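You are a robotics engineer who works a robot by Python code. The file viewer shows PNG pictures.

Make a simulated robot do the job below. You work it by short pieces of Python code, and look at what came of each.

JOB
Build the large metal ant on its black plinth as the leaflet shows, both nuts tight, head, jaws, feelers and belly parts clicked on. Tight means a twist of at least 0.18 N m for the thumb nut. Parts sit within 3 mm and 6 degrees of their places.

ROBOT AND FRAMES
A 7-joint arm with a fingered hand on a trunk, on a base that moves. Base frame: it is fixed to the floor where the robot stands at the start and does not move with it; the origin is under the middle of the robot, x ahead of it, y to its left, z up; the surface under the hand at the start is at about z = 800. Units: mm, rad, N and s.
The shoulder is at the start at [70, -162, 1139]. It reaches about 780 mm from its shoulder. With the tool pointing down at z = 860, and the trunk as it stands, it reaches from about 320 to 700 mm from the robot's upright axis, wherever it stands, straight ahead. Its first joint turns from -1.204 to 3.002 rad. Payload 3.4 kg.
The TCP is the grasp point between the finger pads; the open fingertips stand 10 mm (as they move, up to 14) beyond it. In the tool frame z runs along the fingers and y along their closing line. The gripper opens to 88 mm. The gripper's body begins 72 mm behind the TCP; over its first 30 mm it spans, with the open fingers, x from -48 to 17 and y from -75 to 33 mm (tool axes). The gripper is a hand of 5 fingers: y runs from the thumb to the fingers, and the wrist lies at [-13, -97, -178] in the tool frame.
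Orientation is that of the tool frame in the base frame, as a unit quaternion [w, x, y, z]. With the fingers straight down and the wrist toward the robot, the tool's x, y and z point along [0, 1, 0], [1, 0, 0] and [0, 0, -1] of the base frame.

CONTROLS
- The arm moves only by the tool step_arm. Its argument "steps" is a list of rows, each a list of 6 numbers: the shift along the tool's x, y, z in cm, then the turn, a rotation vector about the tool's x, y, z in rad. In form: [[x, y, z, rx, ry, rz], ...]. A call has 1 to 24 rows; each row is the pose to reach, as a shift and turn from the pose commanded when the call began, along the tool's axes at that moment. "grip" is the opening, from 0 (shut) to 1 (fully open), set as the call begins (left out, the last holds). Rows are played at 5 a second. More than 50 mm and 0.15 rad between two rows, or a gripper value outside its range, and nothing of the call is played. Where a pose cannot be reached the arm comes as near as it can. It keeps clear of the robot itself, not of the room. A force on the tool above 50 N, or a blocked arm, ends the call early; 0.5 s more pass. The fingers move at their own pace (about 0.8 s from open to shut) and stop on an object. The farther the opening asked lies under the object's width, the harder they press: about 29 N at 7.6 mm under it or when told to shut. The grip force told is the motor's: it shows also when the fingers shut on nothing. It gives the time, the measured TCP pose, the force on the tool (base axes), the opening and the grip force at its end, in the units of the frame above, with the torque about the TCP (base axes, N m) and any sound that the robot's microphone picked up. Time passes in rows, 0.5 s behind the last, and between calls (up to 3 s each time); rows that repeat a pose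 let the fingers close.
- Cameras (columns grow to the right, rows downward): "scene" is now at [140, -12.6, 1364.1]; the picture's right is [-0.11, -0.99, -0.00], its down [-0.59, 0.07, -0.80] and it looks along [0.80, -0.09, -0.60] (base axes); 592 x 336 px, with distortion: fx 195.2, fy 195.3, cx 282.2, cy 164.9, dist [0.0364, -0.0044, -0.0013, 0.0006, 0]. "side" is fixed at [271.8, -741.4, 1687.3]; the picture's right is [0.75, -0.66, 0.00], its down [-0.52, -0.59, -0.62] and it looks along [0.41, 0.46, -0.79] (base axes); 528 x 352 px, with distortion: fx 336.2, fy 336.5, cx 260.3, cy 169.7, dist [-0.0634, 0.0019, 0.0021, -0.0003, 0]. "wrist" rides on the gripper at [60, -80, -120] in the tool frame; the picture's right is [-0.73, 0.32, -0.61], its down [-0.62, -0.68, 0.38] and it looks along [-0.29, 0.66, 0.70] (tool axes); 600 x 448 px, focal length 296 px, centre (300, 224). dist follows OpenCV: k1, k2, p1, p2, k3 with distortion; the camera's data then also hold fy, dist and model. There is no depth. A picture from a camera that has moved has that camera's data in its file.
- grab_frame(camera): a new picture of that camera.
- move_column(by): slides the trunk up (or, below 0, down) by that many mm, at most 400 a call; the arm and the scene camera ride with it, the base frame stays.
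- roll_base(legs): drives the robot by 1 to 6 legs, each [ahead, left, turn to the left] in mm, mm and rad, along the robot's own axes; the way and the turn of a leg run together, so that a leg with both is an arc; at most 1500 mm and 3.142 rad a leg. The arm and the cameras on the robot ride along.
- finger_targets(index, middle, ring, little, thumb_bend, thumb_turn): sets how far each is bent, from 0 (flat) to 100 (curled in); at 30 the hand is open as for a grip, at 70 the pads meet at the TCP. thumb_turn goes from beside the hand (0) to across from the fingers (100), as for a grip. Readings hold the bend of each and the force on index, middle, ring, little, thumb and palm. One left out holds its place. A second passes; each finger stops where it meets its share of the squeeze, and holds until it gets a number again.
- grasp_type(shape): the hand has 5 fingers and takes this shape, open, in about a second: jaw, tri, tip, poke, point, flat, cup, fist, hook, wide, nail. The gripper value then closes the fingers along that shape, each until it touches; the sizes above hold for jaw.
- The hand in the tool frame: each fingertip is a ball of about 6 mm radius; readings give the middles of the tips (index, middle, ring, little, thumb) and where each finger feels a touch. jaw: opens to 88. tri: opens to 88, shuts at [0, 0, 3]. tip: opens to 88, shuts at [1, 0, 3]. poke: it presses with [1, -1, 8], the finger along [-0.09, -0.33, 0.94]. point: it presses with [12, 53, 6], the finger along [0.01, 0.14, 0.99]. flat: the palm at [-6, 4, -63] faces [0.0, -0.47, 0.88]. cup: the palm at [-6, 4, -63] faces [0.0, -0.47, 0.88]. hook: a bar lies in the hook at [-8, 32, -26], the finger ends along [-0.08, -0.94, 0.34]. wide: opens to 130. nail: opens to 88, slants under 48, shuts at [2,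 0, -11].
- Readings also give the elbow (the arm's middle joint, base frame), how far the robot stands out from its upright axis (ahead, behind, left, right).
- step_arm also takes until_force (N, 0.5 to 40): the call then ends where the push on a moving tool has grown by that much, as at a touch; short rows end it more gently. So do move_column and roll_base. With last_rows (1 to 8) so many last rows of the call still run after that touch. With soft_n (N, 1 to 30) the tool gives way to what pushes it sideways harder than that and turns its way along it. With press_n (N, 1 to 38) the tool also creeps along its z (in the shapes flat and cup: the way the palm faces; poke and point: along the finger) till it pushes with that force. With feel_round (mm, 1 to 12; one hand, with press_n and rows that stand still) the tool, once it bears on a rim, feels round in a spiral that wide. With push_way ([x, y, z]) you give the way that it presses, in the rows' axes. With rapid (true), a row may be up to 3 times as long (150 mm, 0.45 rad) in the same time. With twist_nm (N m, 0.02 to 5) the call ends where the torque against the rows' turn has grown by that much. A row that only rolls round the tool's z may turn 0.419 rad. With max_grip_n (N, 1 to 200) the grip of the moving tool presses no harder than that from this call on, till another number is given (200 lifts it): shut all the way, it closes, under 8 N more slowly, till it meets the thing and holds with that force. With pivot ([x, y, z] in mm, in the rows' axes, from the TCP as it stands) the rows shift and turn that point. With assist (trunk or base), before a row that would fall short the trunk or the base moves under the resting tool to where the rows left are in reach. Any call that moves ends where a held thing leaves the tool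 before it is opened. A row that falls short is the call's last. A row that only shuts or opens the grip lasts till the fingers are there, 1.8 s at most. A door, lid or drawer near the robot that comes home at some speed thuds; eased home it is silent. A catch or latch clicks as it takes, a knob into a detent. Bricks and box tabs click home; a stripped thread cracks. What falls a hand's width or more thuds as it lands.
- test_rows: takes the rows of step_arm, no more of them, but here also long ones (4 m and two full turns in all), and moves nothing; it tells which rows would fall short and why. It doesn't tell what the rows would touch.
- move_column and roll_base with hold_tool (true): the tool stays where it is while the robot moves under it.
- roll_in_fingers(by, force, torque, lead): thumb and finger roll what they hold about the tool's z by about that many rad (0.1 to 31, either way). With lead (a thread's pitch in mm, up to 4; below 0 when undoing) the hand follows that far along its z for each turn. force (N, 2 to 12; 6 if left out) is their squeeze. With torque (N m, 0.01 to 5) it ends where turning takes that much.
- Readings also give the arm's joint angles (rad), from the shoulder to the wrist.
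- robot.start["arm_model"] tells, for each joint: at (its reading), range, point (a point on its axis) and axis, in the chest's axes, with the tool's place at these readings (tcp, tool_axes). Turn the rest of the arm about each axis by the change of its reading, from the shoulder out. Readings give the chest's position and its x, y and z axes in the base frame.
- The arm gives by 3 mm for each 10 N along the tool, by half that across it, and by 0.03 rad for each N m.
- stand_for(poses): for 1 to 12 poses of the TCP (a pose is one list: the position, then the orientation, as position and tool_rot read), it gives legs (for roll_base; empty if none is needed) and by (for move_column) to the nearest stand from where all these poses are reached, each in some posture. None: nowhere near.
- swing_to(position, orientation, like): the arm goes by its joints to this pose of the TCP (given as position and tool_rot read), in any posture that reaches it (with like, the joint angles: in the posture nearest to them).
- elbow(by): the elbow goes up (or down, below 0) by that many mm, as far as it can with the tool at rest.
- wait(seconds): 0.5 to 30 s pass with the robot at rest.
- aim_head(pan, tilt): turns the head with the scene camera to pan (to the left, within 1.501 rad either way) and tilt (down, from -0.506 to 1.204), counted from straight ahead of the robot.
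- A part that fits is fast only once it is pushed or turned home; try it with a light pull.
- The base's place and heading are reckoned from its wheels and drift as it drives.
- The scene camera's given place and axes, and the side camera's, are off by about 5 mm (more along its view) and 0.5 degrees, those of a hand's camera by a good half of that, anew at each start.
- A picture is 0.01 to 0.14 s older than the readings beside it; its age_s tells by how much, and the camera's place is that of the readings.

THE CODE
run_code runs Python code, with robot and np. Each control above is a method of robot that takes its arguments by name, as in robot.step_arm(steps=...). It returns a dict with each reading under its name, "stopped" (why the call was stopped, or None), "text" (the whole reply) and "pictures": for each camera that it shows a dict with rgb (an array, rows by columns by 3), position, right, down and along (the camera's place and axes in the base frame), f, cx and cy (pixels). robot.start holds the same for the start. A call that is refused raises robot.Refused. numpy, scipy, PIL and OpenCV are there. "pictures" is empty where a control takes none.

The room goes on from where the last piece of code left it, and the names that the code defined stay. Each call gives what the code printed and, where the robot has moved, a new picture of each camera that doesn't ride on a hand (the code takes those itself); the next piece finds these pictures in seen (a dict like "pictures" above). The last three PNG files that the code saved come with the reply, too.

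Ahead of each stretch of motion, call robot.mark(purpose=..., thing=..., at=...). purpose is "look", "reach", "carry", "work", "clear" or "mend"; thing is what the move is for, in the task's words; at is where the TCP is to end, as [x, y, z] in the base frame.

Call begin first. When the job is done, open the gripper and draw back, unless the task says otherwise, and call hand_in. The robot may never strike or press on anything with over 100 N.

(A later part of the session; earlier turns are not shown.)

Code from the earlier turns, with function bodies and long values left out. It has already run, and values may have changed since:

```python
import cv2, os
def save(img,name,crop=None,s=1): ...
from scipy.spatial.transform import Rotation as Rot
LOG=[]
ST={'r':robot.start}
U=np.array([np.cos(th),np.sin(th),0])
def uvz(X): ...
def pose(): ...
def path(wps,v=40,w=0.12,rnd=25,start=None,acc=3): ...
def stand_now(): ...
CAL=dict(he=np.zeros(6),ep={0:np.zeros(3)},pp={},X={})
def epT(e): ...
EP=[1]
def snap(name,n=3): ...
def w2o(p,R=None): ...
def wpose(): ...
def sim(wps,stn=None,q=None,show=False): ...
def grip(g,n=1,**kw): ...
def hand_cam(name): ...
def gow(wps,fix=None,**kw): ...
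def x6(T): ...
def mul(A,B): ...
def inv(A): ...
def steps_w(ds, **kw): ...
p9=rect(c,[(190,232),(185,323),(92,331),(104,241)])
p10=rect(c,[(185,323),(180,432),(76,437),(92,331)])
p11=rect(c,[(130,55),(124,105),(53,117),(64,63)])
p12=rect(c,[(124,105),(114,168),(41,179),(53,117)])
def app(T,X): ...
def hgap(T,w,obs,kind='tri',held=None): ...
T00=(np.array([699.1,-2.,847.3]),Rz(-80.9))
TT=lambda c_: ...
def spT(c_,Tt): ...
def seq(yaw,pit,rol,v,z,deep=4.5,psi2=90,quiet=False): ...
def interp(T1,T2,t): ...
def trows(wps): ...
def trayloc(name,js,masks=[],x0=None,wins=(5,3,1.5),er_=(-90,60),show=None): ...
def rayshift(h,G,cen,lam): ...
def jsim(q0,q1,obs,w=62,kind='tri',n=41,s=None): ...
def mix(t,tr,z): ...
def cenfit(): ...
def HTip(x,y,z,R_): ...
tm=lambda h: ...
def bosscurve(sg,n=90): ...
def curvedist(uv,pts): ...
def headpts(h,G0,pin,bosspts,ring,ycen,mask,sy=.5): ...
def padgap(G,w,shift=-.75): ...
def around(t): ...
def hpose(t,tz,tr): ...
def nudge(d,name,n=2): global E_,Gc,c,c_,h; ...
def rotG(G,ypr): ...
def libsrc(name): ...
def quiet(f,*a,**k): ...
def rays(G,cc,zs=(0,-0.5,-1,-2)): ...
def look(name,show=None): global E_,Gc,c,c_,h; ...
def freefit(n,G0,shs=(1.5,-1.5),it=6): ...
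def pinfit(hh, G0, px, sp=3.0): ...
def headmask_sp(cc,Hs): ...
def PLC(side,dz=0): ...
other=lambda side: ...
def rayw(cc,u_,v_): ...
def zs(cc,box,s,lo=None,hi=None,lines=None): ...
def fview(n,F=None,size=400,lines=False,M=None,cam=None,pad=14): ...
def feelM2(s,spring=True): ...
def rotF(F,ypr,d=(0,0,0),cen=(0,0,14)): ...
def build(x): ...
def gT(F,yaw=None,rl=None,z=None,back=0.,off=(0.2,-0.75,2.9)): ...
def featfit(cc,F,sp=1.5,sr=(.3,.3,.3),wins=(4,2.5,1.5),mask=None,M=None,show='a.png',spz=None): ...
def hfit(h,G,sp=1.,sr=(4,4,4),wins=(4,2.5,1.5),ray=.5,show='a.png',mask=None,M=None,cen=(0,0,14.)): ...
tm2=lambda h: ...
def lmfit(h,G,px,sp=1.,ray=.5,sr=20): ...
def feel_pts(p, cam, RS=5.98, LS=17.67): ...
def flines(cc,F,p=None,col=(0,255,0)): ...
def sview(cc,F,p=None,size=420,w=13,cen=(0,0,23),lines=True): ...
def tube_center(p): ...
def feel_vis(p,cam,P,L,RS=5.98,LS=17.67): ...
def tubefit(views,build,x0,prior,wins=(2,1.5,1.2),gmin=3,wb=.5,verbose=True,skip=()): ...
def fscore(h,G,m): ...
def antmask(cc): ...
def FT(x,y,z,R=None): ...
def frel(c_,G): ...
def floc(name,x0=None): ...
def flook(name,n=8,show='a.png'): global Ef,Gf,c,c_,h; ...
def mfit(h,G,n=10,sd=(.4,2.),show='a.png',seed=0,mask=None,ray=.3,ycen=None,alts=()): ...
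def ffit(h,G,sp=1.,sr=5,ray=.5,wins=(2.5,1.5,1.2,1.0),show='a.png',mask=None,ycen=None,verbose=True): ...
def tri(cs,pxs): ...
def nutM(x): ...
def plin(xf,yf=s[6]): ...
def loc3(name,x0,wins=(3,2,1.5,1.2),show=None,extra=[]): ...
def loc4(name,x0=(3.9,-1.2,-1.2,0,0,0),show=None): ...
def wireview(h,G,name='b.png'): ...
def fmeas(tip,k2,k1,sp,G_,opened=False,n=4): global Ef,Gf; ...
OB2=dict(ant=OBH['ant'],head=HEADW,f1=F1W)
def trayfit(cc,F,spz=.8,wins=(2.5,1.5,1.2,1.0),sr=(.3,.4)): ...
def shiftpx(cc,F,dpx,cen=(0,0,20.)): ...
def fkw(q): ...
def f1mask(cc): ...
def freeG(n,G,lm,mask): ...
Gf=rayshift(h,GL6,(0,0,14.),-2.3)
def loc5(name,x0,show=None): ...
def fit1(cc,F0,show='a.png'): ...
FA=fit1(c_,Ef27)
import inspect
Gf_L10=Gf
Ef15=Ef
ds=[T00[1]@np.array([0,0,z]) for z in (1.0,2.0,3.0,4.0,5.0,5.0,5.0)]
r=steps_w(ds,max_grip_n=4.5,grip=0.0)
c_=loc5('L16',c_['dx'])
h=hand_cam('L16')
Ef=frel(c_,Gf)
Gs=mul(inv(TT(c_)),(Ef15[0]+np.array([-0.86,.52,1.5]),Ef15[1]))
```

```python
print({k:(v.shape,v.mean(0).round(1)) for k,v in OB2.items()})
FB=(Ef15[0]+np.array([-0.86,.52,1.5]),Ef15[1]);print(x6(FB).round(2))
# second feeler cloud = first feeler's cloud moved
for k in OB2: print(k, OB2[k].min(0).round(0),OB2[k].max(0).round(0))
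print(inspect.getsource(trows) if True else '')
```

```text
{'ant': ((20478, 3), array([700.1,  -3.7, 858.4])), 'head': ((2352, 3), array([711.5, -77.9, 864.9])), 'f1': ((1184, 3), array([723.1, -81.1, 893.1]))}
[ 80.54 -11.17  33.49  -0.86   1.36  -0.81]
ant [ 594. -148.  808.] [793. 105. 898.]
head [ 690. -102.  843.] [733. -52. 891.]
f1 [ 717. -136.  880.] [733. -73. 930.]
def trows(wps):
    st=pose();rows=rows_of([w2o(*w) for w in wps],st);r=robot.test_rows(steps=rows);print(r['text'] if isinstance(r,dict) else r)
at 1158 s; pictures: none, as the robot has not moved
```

```python
Fw1=mul(T00,FA);Fw2=mul(T00,FB)
OB3=dict(OB2);OB3['f2']=app(mul(Fw2,inv(Fw1)),OB2['f1'])
Tt=TT(c_);print(x6(Tt).round(1),Tt[1][:,2].round(2))
def wayout(ks,w):
    for a,b in zip(ks[:-1],ks[1:]):
        for t in np.linspace(0,1,5)[(0 if a is ks[0] else 1):]:
            p=a+(b-a)*t;print(p.round(1),hgap(mul(T00,(p,Tt[1])),w,OB3,'tip'))
z_=Tt[1][:,2];p0=Tt[0]
ks=[p0,p0-z_*16+[0,0,0],p0-z_*32+[0,0,4],np.array([70.,-30,120.])]
wayout(ks,17.6)
print(stand_now(),ST['r']['joint angles'])
```

```text
[ 81.3 -13.1  49.8  42.4 -40.  180. ] [ 0.47  0.43 -0.77]
[ 81.3 -13.1  49.8] {'ant': (13.5, 'little'), 'head': (3.9, 'thumb'), 'f1': (1.1, 'thumb'), 'f2': (0.1, 'thumb')}
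[ 79.4 -14.8  52.9] {'ant': (16.0, 'thumb'), 'head': (5.6, 'thumb'), 'f1': (3.7, 'thumb'), 'f2': (0.4, 'thumb')}
[ 77.5 -16.5  55.9] {'ant': (17.1, 'thumb'), 'head': (8.2, 'thumb'), 'f1': (6.5, 'thumb'), 'f2': (1.5, 'thumb')}
[ 75.6 -18.2  59. ] {'ant': (18.2, 'thumb'), 'head': (11.2, 'thumb'), 'f1': (9.8, 'thumb'), 'f2': (3.7, 'thumb')}
[ 73.7 -20.   62.1] {'ant': (19.4, 'thumb'), 'head': (14.6, 'thumb'), 'f1': (13.4, 'thumb'), 'f2': (6.6, 'thumb')}
[ 71.8 -21.7  66.1] {'ant': (21.4, 'thumb'), 'head': (18.9, 'thumb'), 'f1': (16.8, 'thumb'), 'f2': (8.5, 'thumb')}
[ 69.9 -23.4  70.2] {'ant': (23.4, 'thumb'), 'head': (23.3, 'thumb'), 'f1': (20.1, 'thumb'), 'f2': (11.4, 'thumb')}
[ 68.  -25.2  74.3] {'ant': (25.4, 'thumb'), 'head': (27.8, 'thumb'), 'f1': (23.7, 'thumb'), 'f2': (14.9, 'thumb')}
[ 66.1 -26.9  78.3] {'ant': (27.5, 'thumb'), 'head': (32.2, 'thumb'), 'f1': (27.7, 'thumb'), 'f2': (18.8, 'thumb')}
[ 67.1 -27.7  88.7] {'ant': (36.5, 'thumb'), 'head': (40.8, 'thumb'), 'f1': (33.1, 'thumb'), 'f2': (22.6, 'index')}
[ 68.1 -28.5  99.2] {'ant': (46.0, 'thumb'), 'head': (50.0, 'thumb'), 'f1': (37.2, 'thumb'), 'f2': (26.8, 'index')}
[ 69.  -29.2 109.6] {'ant': (55.8, 'thumb'), 'head': (59.6, 'thumb'), 'f1': (42.1, 'thumb'), 'f2': (33.3, 'index')}
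[ 70. -30. 120.] {'ant': (65.9, 'thumb'), 'head': (69.5, 'thumb'), 'f1': (48.5, 'thumb'), 'f2': (41.0, 'thumb')}
[  50.2  152.4   53.8 1120.8] [-0.768, 2.283, -0.738, 1.553, -1.276, 0.892, 0.297]
at 1158 s; pictures: none, as the robot has not moved
```

```python
wps=[spT(c_,(p,Tt[1])) for p in ks[1:]]
trows(wps)
robot.mark(purpose='clear',thing='second feeler',at=[float(a) for a in wps[-1][0]])
r=grip(0.2,2)
c=snap('L17',10);c_=loc5('L17',c_['dx']);h=hand_cam('L17');print(TT(c_)[0])
Gs=mul(inv(TT(c_)),FB);G1=mul(inv(TT(c_)),FA)
save(np.hstack([sview(h,Gs,size=600,cen=(0,10,14),w=28,lines=False),sview(h,Gs,size=600,cen=(0,10,14),w=28)]),'a.png')
```

```text
every row is in reach
fingertips at the last pose, as now bent (base frame): [[670.0, -99.0, 966.0], [647.0, -65.0, 1001.0], [637.0, -54.0, 996.0], [629.0, -47.0, 993.0], [681.0, -81.0, 966.0]]
t 1159.6 F [0.2, -0.2, -0.6] T [0.01, -0.03, 0.0] w 18.9 ff 0.1 [0.1, 0.1, 0.0, 0.0, 0.0, 0.0] q [-0.766, 2.285, -0.738, 1.555, -1.276, 0.892, 0.295]
   > mean force: [-0.1, -0.37, -0.63]
   tips [[-0.4, 15.7, 3.0], [-7.3, -3.7, -40.0], [-21.0, -5.6, -49.5], [-30.1, -7.4, -53.4], [0.0, -15.1, 2.3]]
loc3 L17 [ 1.    0.32  0.11  0.06  0.03 -0.03] sd [0.07 0.07 0.28] n [29, 5, 41, 0, 50, 58] med 0.21
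[ 80.38 -13.03  51.41]
at 1160 s; pictures: scene, side, a.png
```

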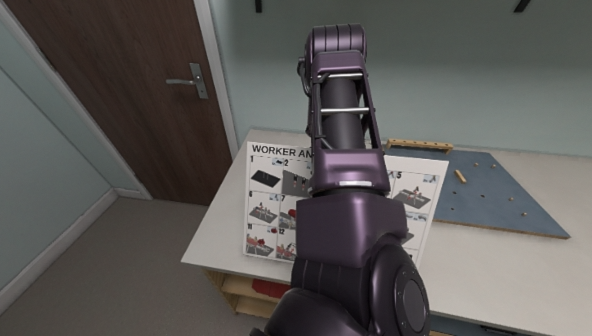

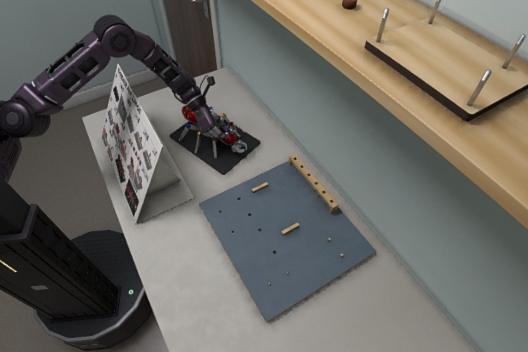

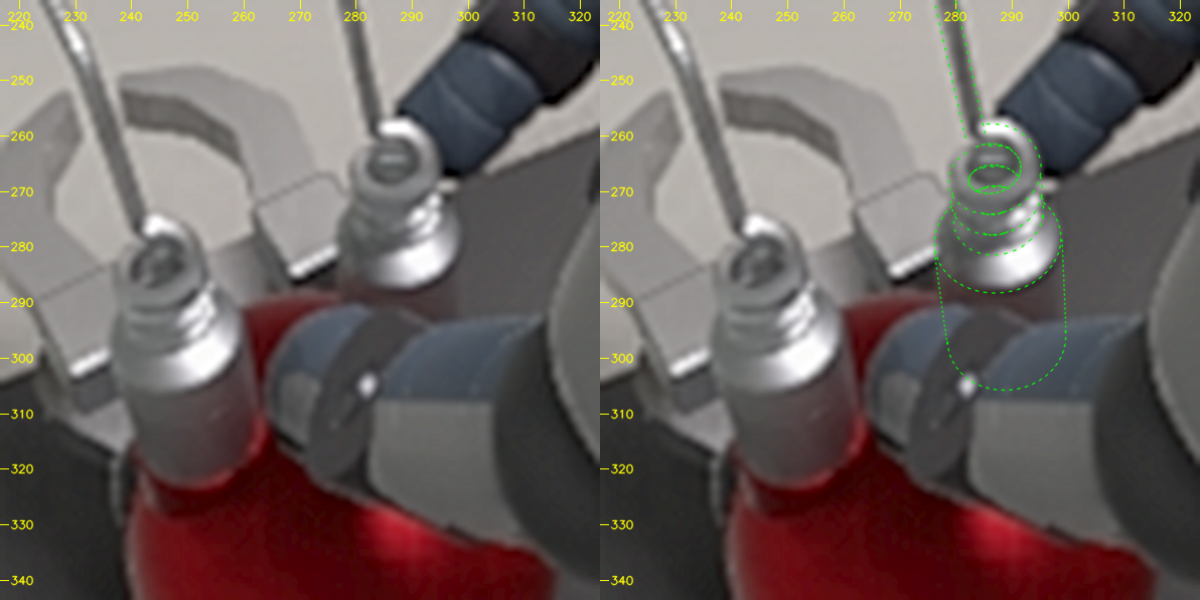

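```python
Tt=TT(c_);z_=Tt[1][:,2];p0=Tt[0]
ks=[p0,p0-z_*16,p0-z_*32+[0,0,4],np.array([68.,-29,105.])]
wps=[spT(c_,(p,Tt[1])) for p in ks[1:]]
r=gow(wps,v=14,fix=0)
c=snap('L18',10);c_=loc5('L18',c_['dx']);h=hand_cam('L18');print(TT(c_)[0])
save(cv2.resize(np.clip(h['rgb'],0,255).astype(np.uint8),None,fx=2,fy=2,interpolation=cv2.INTER_CUBIC),'c.png')
F1=fit1(c_,FA,show='a.png');F2=fit1(c_,FB,show='b.png')
```

```text
t 1161.4 F [-0.2, -0.8, -0.7] T [0.02, 0.0, -0.02] w 18.9 ff 0.0 [0.0, 0.0, 0.0, 0.0, 0.0, 0.1] q [-0.55, 2.386, -0.834, 1.702, -1.299, 0.96, 0.279]
   world [679.74 -73.36 951.1 ] [-128.42    0.18   39.98] err [-1.07 -0.57 -1.1 ] psi 0 clear 65
loc3 L18 [ 0.13  0.99  0.27  0.07  0.13 -0.07] sd [0.15 0.13 0.38] n [40, 29, 41, 0, 41, 101] med 0.34
[ 67.53 -29.41 104.07]
5.469 [80.58 10.68 33.3   1.56  2.63 -0.72]
5.492 [80.53 10.7  33.3   1.53  2.79 -0.74]
4.958 [80.49 10.7  33.3   1.62 -1.12 -0.66]
5.342 [ 81.58 -10.97  33.3   -0.62  -0.61  -0.31]
5.35 [ 81.32 -10.94  33.3   -0.7   -0.03  -0.28]
4.916 [ 79.86 -10.45  33.3   -1.06  -1.07   0.03]
at 1161 s; pictures: scene, side, c.png, a.png, b.png
```

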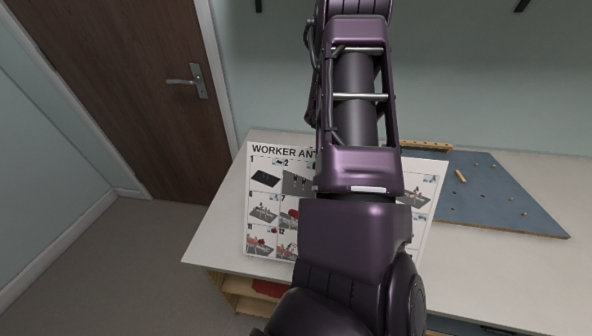

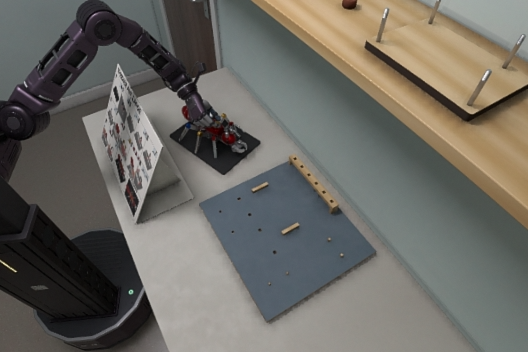

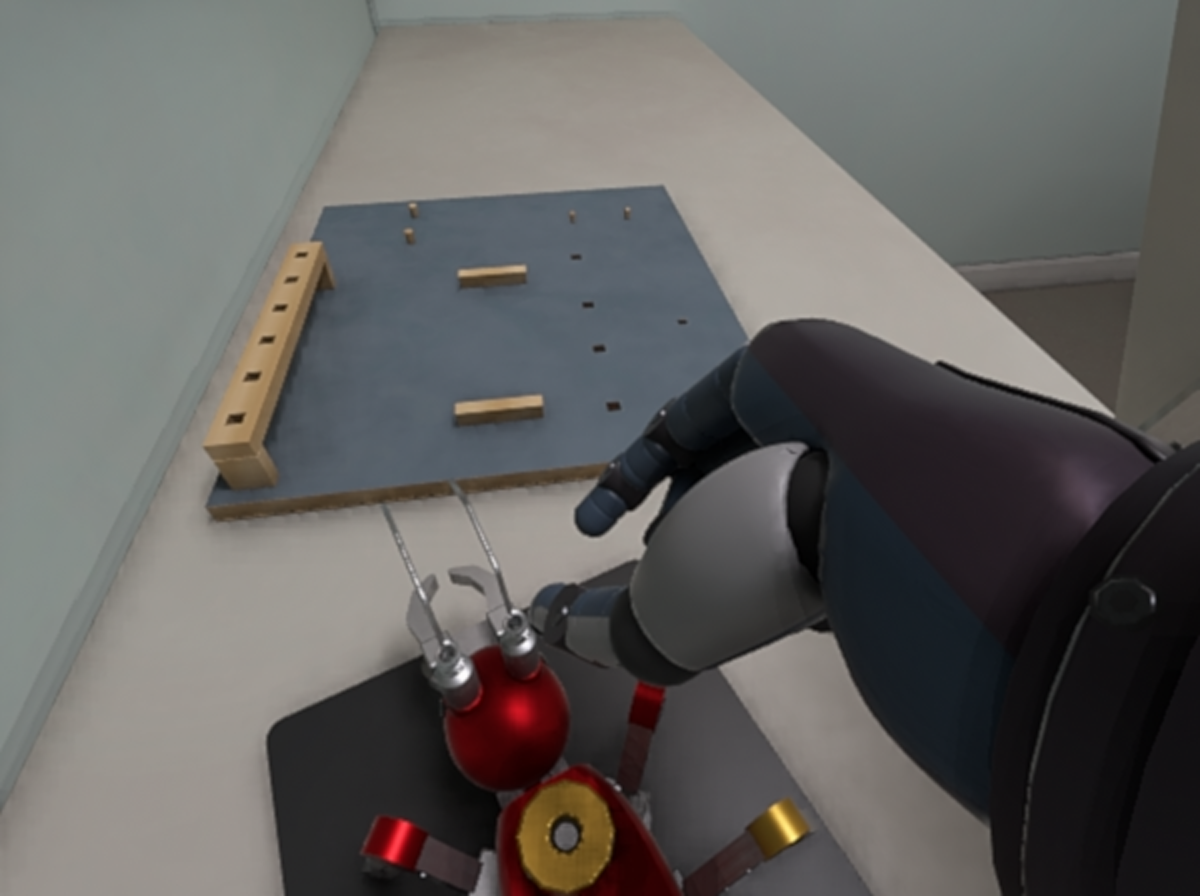

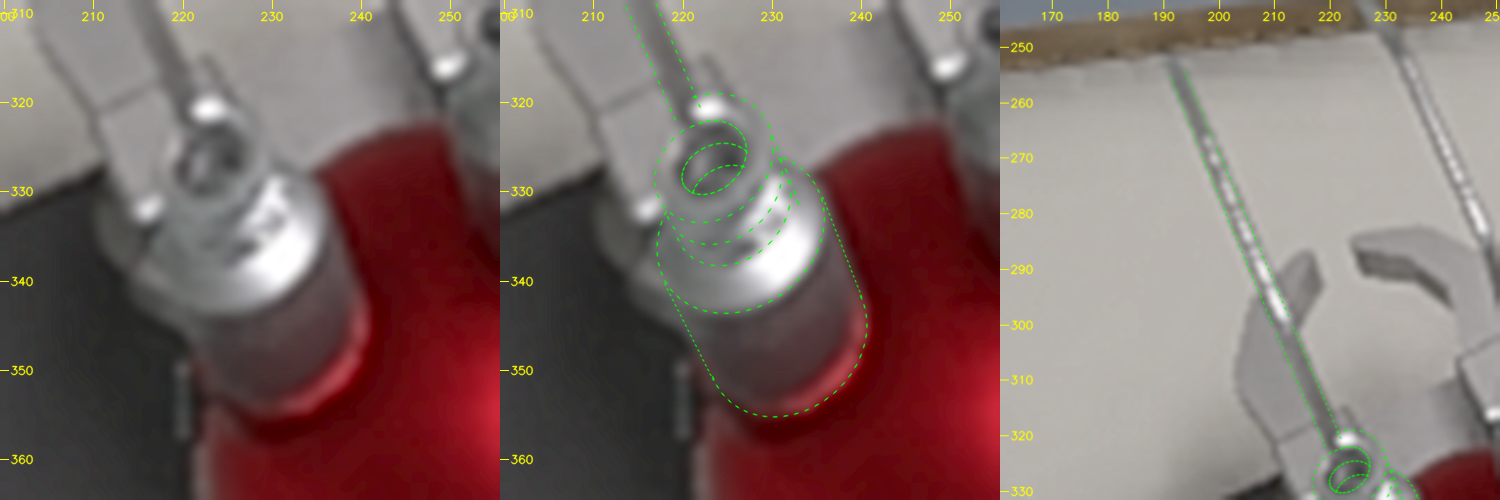

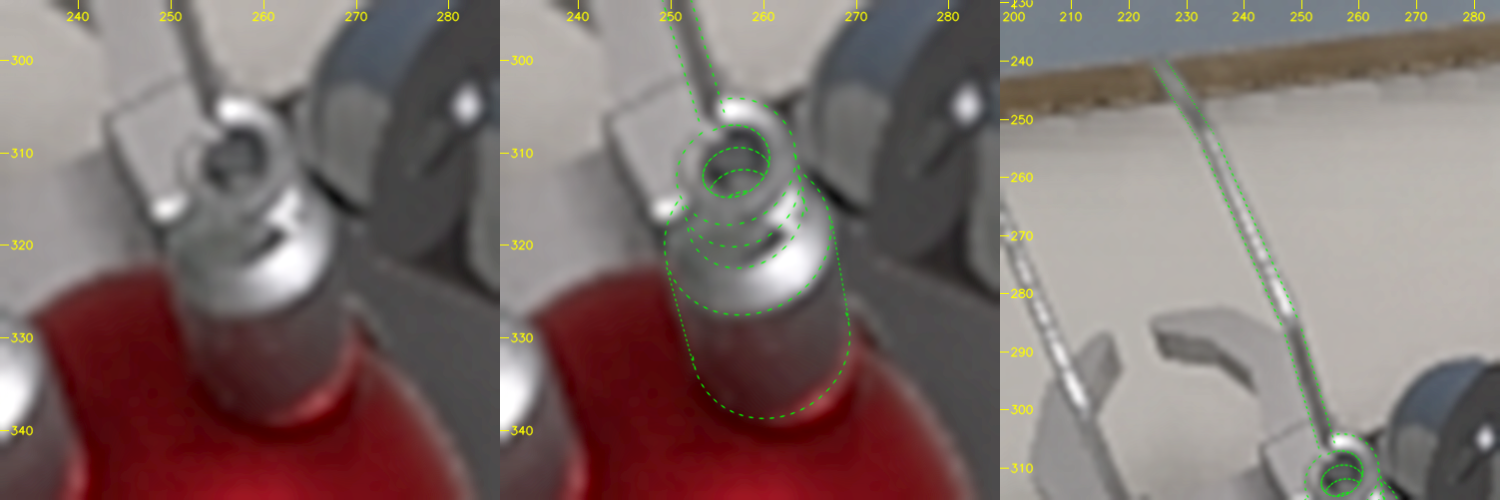

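```python
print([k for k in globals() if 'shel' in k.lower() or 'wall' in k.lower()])
print(c_['position'],c_['along'],c_['down'],c_['right'])
print(ST['r']['elbow'],ST['r']['chest position'],uvz(wpose()[0]))
for j in robot.start['arm_model']['joints'] if 'joints' in robot.start['arm_model'] else []: print(j['range'])
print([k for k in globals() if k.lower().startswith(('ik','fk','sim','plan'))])
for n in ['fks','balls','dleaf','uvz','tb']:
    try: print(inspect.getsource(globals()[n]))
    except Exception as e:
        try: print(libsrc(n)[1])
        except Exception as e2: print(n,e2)
```

```text
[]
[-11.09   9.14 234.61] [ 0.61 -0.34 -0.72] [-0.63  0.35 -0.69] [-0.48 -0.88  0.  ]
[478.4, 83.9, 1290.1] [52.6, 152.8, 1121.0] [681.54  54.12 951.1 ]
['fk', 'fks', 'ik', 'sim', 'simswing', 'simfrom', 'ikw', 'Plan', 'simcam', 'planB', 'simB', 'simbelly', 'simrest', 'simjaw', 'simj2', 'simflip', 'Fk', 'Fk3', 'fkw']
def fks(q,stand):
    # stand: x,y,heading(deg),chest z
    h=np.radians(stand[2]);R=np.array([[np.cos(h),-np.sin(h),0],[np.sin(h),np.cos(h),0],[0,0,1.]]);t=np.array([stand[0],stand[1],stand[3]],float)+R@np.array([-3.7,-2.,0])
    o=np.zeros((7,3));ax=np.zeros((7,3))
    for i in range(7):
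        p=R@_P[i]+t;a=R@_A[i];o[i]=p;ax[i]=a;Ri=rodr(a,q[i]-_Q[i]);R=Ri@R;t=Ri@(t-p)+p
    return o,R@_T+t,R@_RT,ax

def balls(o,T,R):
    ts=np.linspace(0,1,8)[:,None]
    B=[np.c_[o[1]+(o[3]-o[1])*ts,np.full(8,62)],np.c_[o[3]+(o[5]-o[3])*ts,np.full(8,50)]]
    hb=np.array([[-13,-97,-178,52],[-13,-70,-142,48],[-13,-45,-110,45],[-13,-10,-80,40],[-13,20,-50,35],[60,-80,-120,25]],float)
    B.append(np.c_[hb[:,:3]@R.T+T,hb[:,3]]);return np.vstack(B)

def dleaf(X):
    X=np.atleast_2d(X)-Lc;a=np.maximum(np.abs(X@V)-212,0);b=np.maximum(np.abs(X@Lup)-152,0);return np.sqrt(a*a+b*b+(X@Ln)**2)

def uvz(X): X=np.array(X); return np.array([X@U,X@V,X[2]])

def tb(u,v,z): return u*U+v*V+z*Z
at 1161 s; pictures: none, as the robot has not moved
```

```python
sd_=seen['side'];sc_=seen['scene']
def ray_(cam,px):
    K_=np.array([[cam['f'],0,cam['cx']],[0,cam.get('fy',cam['f']),cam['cy']],[0,0,1]]);u=cv2.undistortPoints(np.array([[px]],float),K_,np.array(cam.get('dist',[0]*5),float)).ravel()
    return np.array(cam['position']),np.array(cam['along'])+u[0]*np.array(cam['right'])+u[1]*np.array(cam['down'])
print(uvz(sd_['position']),uvz(sc_['position']))
for px in [(253,0),(400,114),(527,215)]:
    o,d=ray_(sd_,px);print(px,[uvz(o+d*(z-o[2])/d[2]).round(0) for z in (1200,1300,1400)])
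for px in [(258,11),(520,11)]:
    o,d=ray_(sc_,px);print(px,[uvz(o+d*(u-o@U)/(d@U)).round(0) for u in (800,850,900)])
print(uvz(ST['r']['elbow']))
```

```text
[ 404.71 -677.95 1687.3 ] [ 130.18  216.43 1335.9 ]
(253, 0) [array([ 924.,  247., 1200.]), array([ 817.,   58., 1300.]), array([ 711., -132., 1400.])]
(400, 114) [array([ 935., -370., 1200.]), array([ 826., -433., 1300.]), array([ 718., -497., 1400.])]
(527, 215) [array([ 948., -669., 1200.]), array([ 836., -671., 1300.]), array([ 725., -673., 1400.])]
(258, 11) [array([ 800.,  370., 1270.]), array([ 850.,  382., 1266.]), array([ 900.,  393., 1261.])]
(520, 11) [array([ 800., -262., 1267.]), array([ 850., -298., 1262.]), array([ 900., -334., 1257.])]
[ 454.5   171.26 1290.1 ]
at 1161 s; pictures: none, as the robot has not moved
```

```python
Tt=TT(c_);rt=np.array(c_['right'])
cands={}
for nm,p,ang in [('a',(60,-30,210),0),('b',(30,-20,210),-15),('c',(20,0,210),-25),('d',(50,10,200),-20),('e',(0,10,220),-15),('f',(40,20,220),-30)]:
    R_=Rot.from_rotvec(rt*np.radians(ang)).as_matrix()@Tt[1];T_=(np.array(p,float),R_);w_=spT(c_,T_)
    cam=app(T_,(60,-80,-120));al=R_@np.array([-0.29,0.66,0.70]);dn=R_@np.array([-0.62,-0.68,0.38]);r_=R_@np.array([-0.73,0.32,-0.61])
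    px=[(np.round([300+296*((X-cam)@r_)/((X-cam)@al),224+296*((X-cam)@dn)/((X-cam)@al)])).tolist() for X in np.array([(-110,0,10),(0,0,30),(140,0,80),(0,90,-35),(0,-90,-35)],float)]
    print(nm,cam.round(0),px,uvz(w_[0]).round(0));sim([w_]);cands[nm]=w_
```

```text
a [-17.   8. 340.] [[385.0, 679.0], [299.0, 474.0], [229.0, 305.0], [207.0, 546.0], [374.0, 426.0]] [ 678.   61. 1057.]
sim ok True clear min 71 end 112 margin 0.01 elbow z max 1346 q end [-0.34  2.55 -0.89  1.67 -1.17  1.12  0.02] rows 5
b [-15.   1. 358.] [[352.0, 492.0], [293.0, 371.0], [229.0, 239.0], [223.0, 417.0], [357.0, 335.0]] [ 678.   93. 1057.]
sim ok True clear min 72 end 111 margin 0.03 elbow z max 1357 q end [-0.18  2.54 -0.86  1.68 -1.08  1.07  0.01] rows 5
c [ -2.   8. 365.] [[357.0, 417.0], [305.0, 319.0], [241.0, 197.0], [241.0, 357.0], [363.0, 286.0]] [ 693.  109. 1057.]
sim ok True clear min 72 end 125 margin 0.08 elbow z max 1350 q end [-0.09  2.48 -0.85  1.61 -1.03  1.05 -0.04] rows 6
d [ 17.  24. 352.] [[390.0, 471.0], [329.0, 357.0], [261.0, 225.0], [256.0, 398.0], [386.0, 319.0]] [ 713.   84. 1047.]
sim ok True clear min 73 end 141 margin 0.14 elbow z max 1335 q end [-0.16  2.43 -0.87  1.52 -1.06  1.06 -0.08] rows 5
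e [-45.  31. 368.] [[359.0, 435.0], [305.0, 330.0], [245.0, 210.0], [239.0, 376.0], [362.0, 304.0]] [ 696.  131. 1067.]
sim ok True clear min 71 end 132 margin 0.05 elbow z max 1347 q end [-0.27  2.52 -0.73  1.54 -1.03  1.17 -0.02] rows 6
f [ 30.  21. 376.] [[378.0, 400.0], [329.0, 311.0], [267.0, 194.0], [265.0, 343.0], [381.0, 276.0]] [ 719.   97. 1067.]
sim ok True clear min 72 end 151 margin 0.14 elbow z max 1338 q end [-0.03  2.42 -0.87  1.47 -0.99  1.07 -0.15] rows 7
at 1161 s; pictures: none, as the robot has not moved
```

```python
dn0=np.array(c_['down'])
for nm,p,ang,pan in [('g',(40,-20,220),-30,15),('h',(30,-40,220),-30,20),('i',(40,0,220),-35,22),('j',(30,-30,210),-30,25)]:
    R1=Rot.from_rotvec(rt*np.radians(ang)).as_matrix();R_=Rot.from_rotvec(R1@dn0*np.radians(pan)).as_matrix()@R1@Tt[1];T_=(np.array(p,float),R_);w_=spT(c_,T_)
    cam=app(T_,(60,-80,-120));al=R_@np.array([-0.29,0.66,0.70]);dn=R_@np.array([-0.62,-0.68,0.38]);r_=R_@np.array([-0.73,0.32,-0.61])
    px=[(np.round([300+296*((X-cam)@r_)/((X-cam)@al),224+296*((X-cam)@dn)/((X-cam)@al)])).tolist() for X in np.array([(-110,0,10),(0,0,30),(140,0,80),(0,90,-35),(0,-90,-35)],float)]
    print(nm,cam.round(0),px,uvz(w_[0]).round(0),'cam uvz',uvz(app(w_,(60,-80,-120))).round(0));sim([w_]);cands[nm]=w_
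```

```text
g [ 50.  16. 372.] [[305.0, 415.0], [257.0, 331.0], [189.0, 210.0], [185.0, 370.0], [307.0, 289.0]] [ 681.   84. 1067.] cam uvz [ 718.   86. 1219.]
sim ok True clear min 72 end 124 margin 0.07 elbow z max 1332 q end [ 0.    2.39 -0.88  1.37 -0.82  1.34 -0.32] rows 7
h [ 47.   7. 368.] [[272.0, 420.0], [221.0, 336.0], [146.0, 210.0], [145.0, 380.0], [275.0, 290.0]] [ 659.   86. 1067.] cam uvz [ 709.   86. 1215.]
sim ok True clear min 71 end 106 margin 0.00 elbow z max 1336 q end [ 0.01  2.4  -0.89  1.39 -0.78  1.41 -0.33] rows 8
i [ 71.  45. 366.] [[295.0, 382.0], [251.0, 306.0], [187.0, 185.0], [176.0, 345.0], [294.0, 265.0]] [ 700.   90. 1067.] cam uvz [ 753.   76. 1213.]
sim ok True clear min 73 end 146 margin 0.00 elbow z max 1315 q end [-0.3   2.38 -1.    1.07 -0.36  1.41 -0.66] rows 8
j [ 54.  27. 353.] [[268.0, 418.0], [216.0, 334.0], [139.0, 201.0], [132.0, 383.0], [267.0, 286.0]] [ 668.   89. 1057.] cam uvz [ 730.   86. 1200.]
sim ok True clear min 72 end 116 margin 0.00 elbow z max 1328 q end [-0.23  2.42 -0.96  1.24 -0.5   1.41 -0.54] rows 8
at 1161 s; pictures: none, as the robot has not moved
```

```python
p,ang,pan=(45,-15,220),-30,11
R1=Rot.from_rotvec(rt*np.radians(ang)).as_matrix();R_=Rot.from_rotvec(R1@dn0*np.radians(pan)).as_matrix()@R1@Tt[1];Tend=(np.array(p,float),R_);w_=spT(c_,Tend)
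sim([w_])
pl=path([w2o(*w_)],v=26,w=0.08,start=pose());Re,te=epT(CAL['ep'][EP[0]])
for p_,R__ in [pose()]+pl: print(hgap((Re@p_+te,Re@R__),88,OB3,'tip'))
trows([(Re@a+te,Re@b) for a,b in pl])
```

```text
sim ok True clear min 72 end 127 margin 0.15 elbow z max 1336 q end [ 0.02  2.41 -0.9   1.42 -0.87  1.26 -0.29] rows 7
{'ant': (43.9, 'thumb'), 'head': (65.9, 'thumb'), 'f1': (52.1, 'thumb'), 'f2': (51.6, 'index')}
{'ant': (49.0, 'thumb'), 'head': (70.5, 'thumb'), 'f1': (54.9, 'thumb'), 'f2': (52.5, 'index')}
{'ant': (63.5, 'thumb'), 'head': (82.2, 'index'), 'f1': (64.1, 'thumb'), 'f2': (56.2, 'index')}
{'ant': (83.2, 'thumb'), 'head': (91.9, 'index'), 'f1': (78.8, 'thumb'), 'f2': (63.3, 'index')}
{'ant': (102.8, 'thumb'), 'head': (102.5, 'index'), 'f1': (88.0, 'index'), 'f2': (72.2, 'index')}
{'ant': (116.5, 'index'), 'head': (114.0, 'index'), 'f1': (96.3, 'index'), 'f2': (82.6, 'index')}
{'ant': (128.3, 'index'), 'head': (126.1, 'index'), 'f1': (105.9, 'index'), 'f2': (93.9, 'index')}
{'ant': (139.8, 'index'), 'head': (138.8, 'index'), 'f1': (116.5, 'index'), 'f2': (106.1, 'index')}
{'ant': (147.7, 'index'), 'head': (148.4, 'index'), 'f1': (125.0, 'index'), 'f2': (115.6, 'index')}
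{'ant': (150.6, 'index'), 'head': (151.9, 'index'), 'f1': (128.2, 'index'), 'f2': (119.1, 'index')}
every row is in reach
fingertips at the last pose, as now bent (base frame): [[676.0, -73.0, 1059.0], [664.0, -57.0, 1102.0], [656.0, -43.0, 1104.0], [648.0, -35.0, 1106.0], [697.0, -55.0, 1072.0]]
at 1161 s; pictures: scene, side
```

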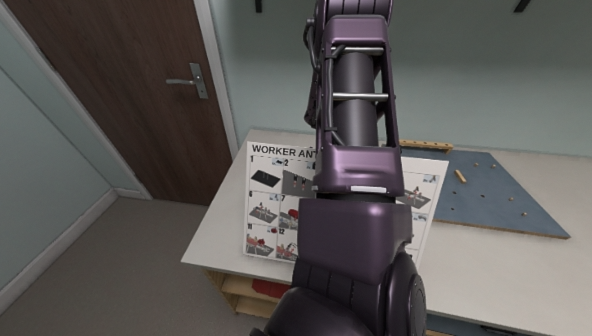

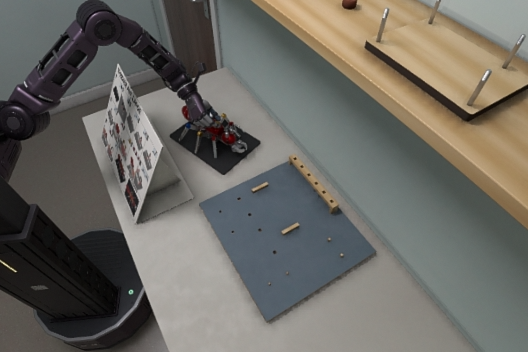

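```python
robot.mark(purpose='clear',thing='ant',at=[float(a) for a in w_[0]])
r=gow([w_],v=26,w=0.08,fix=0,grip=1.0,max_grip_n=200)
c=snap('M1',10);h=hand_cam('M1')
im=np.clip(h['rgb'],0,255).astype(np.uint8)
save(cv2.resize(im,None,fx=2,fy=2,interpolation=cv2.INTER_CUBIC),'a.png')
save(cv2.resize(im[170:448,130:400],None,fx=4,fy=4,interpolation=cv2.INTER_CUBIC),'b.png')
acc_=[]
for i in range(8):
    g_=robot.grab_frame(camera='side');acc_.append(g_['pictures']['side']['rgb'].astype(float))
sm=np.mean(acc_,0).astype(np.uint8);save(cv2.resize(sm[85:190,150:290],None,fx=8,fy=8,interpolation=cv2.INTER_CUBIC),'c.png')
```

```text
t 1163.6 F [-0.9, 0.7, -0.1] T [0.01, -0.03, 0.02] w 80.1 ff 0.0 [0.1, 0.0, 0.1, 0.1, 0.0, 0.1] q [0.054, 2.421, -0.927, 1.445, -0.88, 1.251, -0.291]
   world [ 690.34  -49.29 1067.1 ] [-138.25  -23.61   18.54] err [-0.16 -0.74  0.14] psi 27 clear 123
at 1166 s; pictures: scene, side, a.png, b.png, c.png
```

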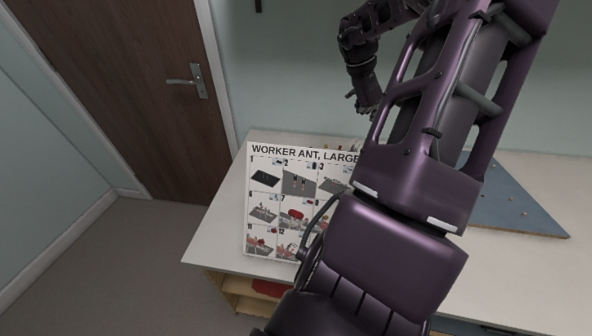

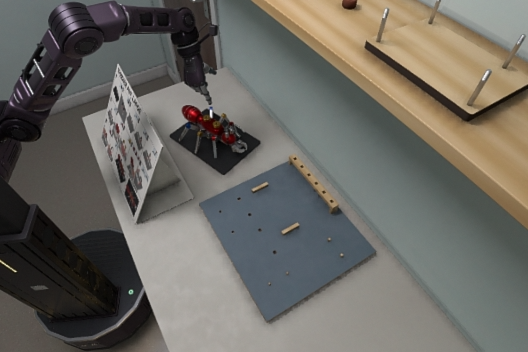

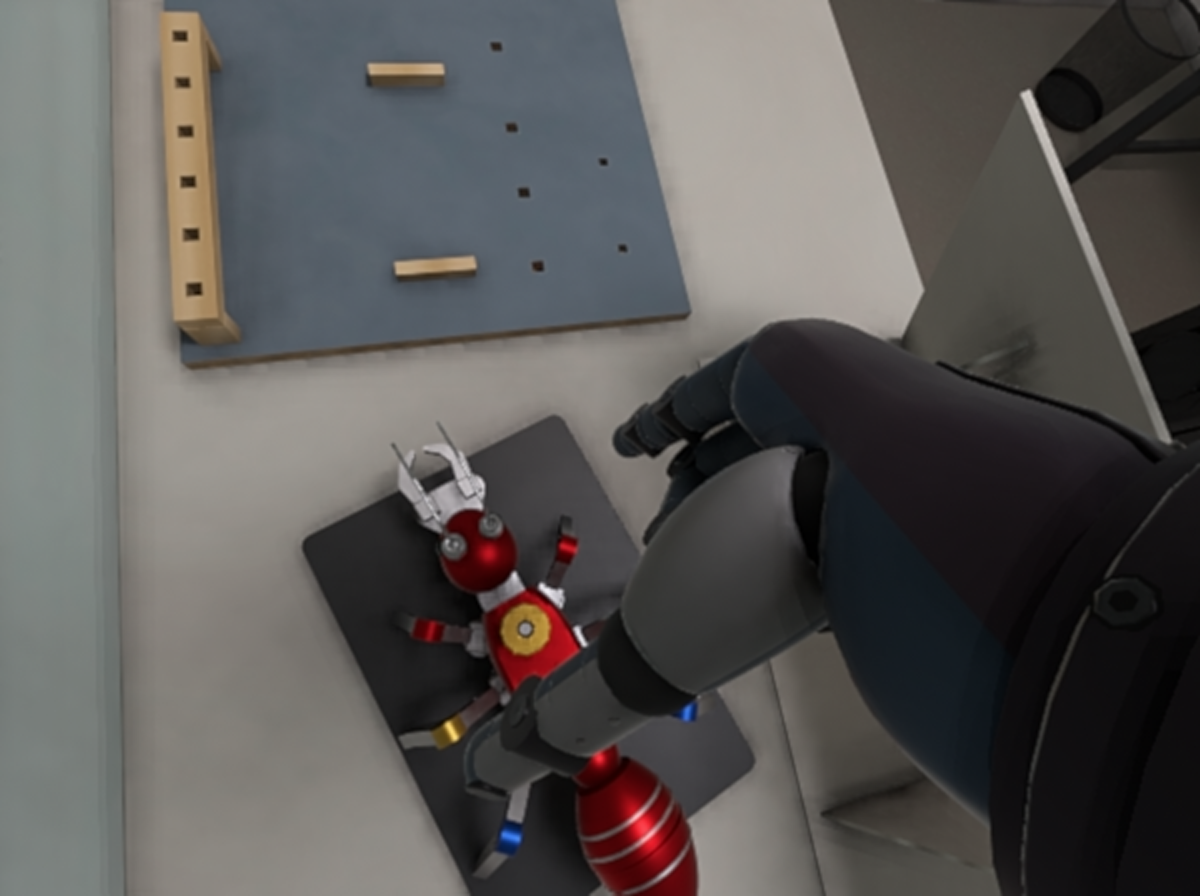

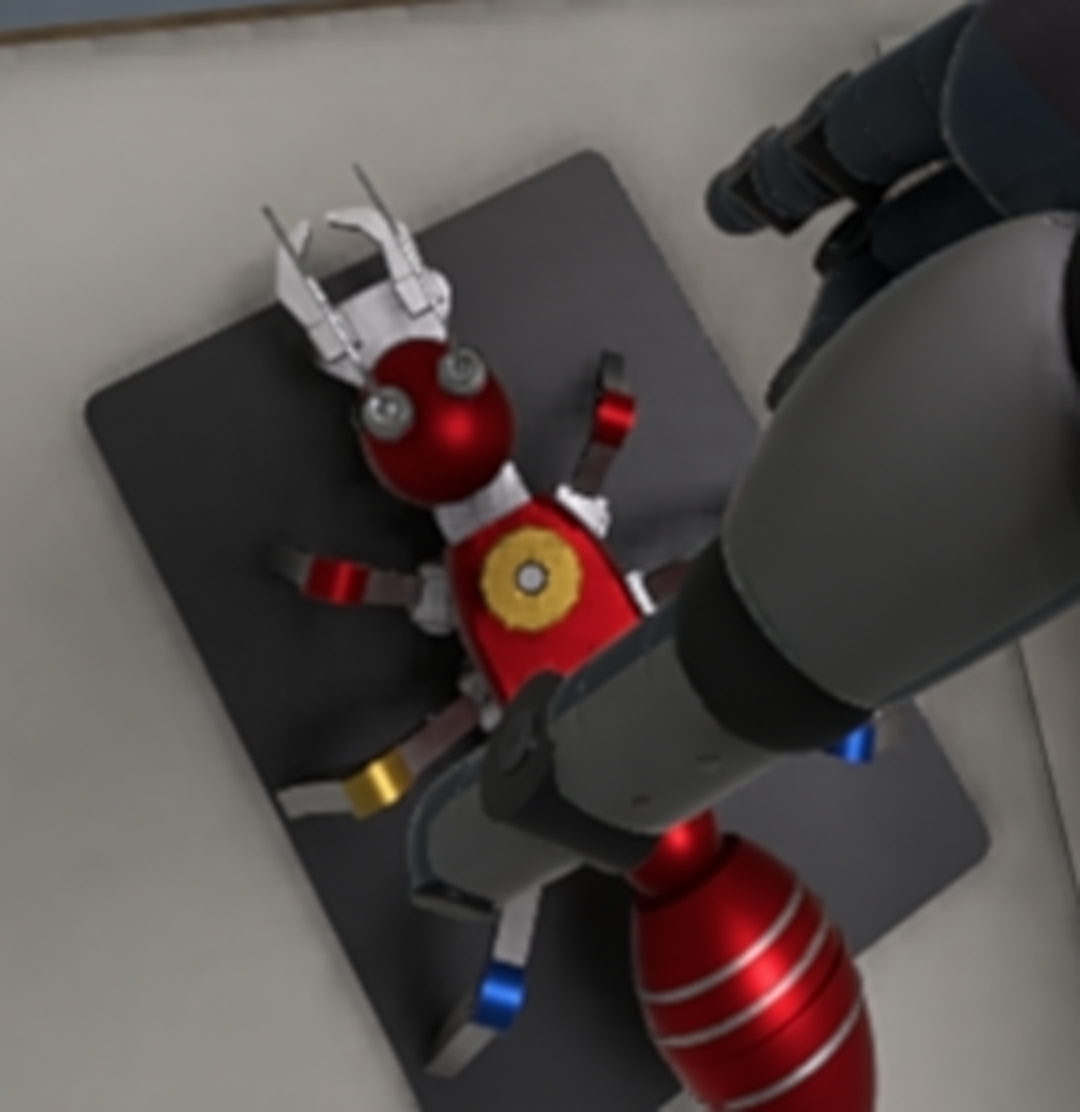

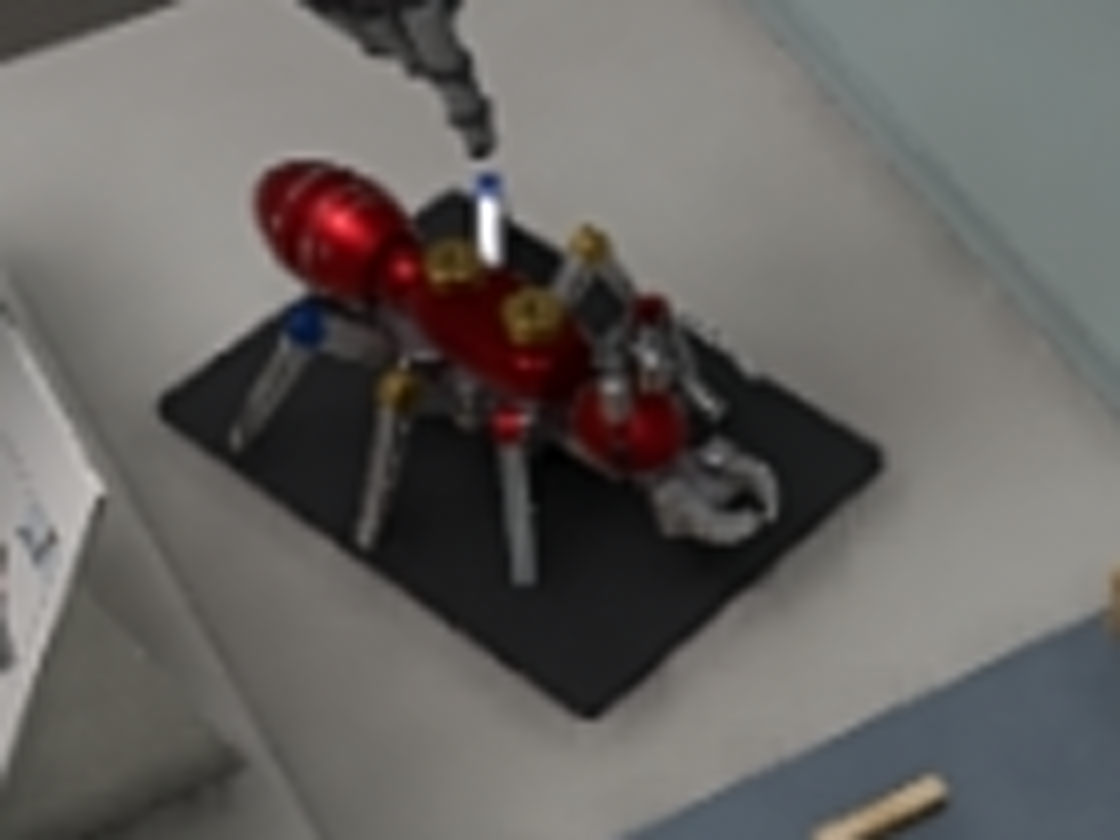

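```python
import os,glob
print(os.getcwd());fs=sorted(glob.glob('*'),key=os.path.getmtime);print([f for f in fs if 'leaf' in f.lower() or f.startswith('L1')][:30]);print(len(fs),fs[:60])
print(ST['r']['gripper_width'])
```

```text
/workdir/runs/start0
[]
49 ['now.json', 'printed.txt', 'lib1.py', 'lib2.py', 'lib3.py', 'lib4.py', 'lib5.py', 'lib6.py', 'lib7.py', 'lib8.py', 'lib9.py', 'lib10.py', 'lib11.py', 'lib12.py', 'lib13.py', 'lib14.py', 'lib15.py', 'lib16.py', 'lib17.py', 'lib18.py', 'lib19.py', 'lib20.py', 'lib21.py', 'lib22.py', 'lib23.py', 'lib24.py', 'lib25.py', 'lib26.py', 'lib27.py', 'lib28.py', 'lib29.py', 'lib30.py', 'lib31.py', 'lib32.py', 'lib33.py', 'lib34.py', 'lib36.py', 'lib35.py', 'lib37.py', 'lib38.py', 'lib39.py', 'lib40.py', 'lib41.py', 'lib42.py', 'lib43.py', 'a.png', 'b.png', 'c.png', 'pics']
80.1
at 1166 s; pictures: none, as the robot has not moved
```

```python
fs=sorted(glob.glob('pics/*'),key=os.path.getmtime);print(len(fs),fs[:40])
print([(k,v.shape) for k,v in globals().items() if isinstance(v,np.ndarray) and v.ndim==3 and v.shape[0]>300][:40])
```

```text
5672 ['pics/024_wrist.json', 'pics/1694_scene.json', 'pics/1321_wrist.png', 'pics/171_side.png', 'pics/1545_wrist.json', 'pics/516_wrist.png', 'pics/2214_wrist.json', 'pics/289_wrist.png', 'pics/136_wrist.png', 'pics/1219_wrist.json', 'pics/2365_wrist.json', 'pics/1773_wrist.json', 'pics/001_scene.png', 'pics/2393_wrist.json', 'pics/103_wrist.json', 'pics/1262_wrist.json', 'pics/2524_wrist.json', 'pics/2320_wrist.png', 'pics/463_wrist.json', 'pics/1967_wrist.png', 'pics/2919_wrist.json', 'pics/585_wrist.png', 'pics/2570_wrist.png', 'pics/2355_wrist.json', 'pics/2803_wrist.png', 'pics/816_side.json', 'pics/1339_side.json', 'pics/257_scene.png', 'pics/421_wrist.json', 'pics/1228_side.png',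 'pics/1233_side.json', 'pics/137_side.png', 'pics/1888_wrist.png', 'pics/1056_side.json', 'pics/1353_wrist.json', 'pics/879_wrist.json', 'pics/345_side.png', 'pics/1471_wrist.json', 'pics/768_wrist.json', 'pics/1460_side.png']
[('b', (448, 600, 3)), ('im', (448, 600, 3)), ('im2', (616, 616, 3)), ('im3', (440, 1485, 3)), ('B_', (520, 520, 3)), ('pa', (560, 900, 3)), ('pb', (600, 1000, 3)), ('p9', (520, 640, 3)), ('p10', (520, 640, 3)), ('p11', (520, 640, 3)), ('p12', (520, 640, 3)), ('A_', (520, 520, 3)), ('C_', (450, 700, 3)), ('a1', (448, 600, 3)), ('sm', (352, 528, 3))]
at 1166 s; pictures: none, as the robot has not moved
```

```python
u8=lambda a:np.clip(a,0,255).astype(np.uint8)
save(np.vstack([np.hstack([u8(p9),u8(p10)]),np.hstack([u8(p11),u8(p12)])]),'a.png')
s0=cv2.imread('pics/001_scene.png')[:,:,::-1];save(cv2.resize(s0,None,fx=2,fy=2,interpolation=cv2.INTER_CUBIC),'b.png')
f0=sorted(glob.glob('pics/*_side.png'),key=lambda f:int(os.path.basename(f).split('_')[0]))[0];print(f0)
s1=cv2.imread(f0)[:,:,::-1];save(cv2.resize(np.hstack([s1,sm]),None,fx=1.6,fy=1.6,interpolation=cv2.INTER_CUBIC),'c.png')
```

```text
pics/000_side.png
at 1166 s; pictures: a.png, b.png, c.png
```

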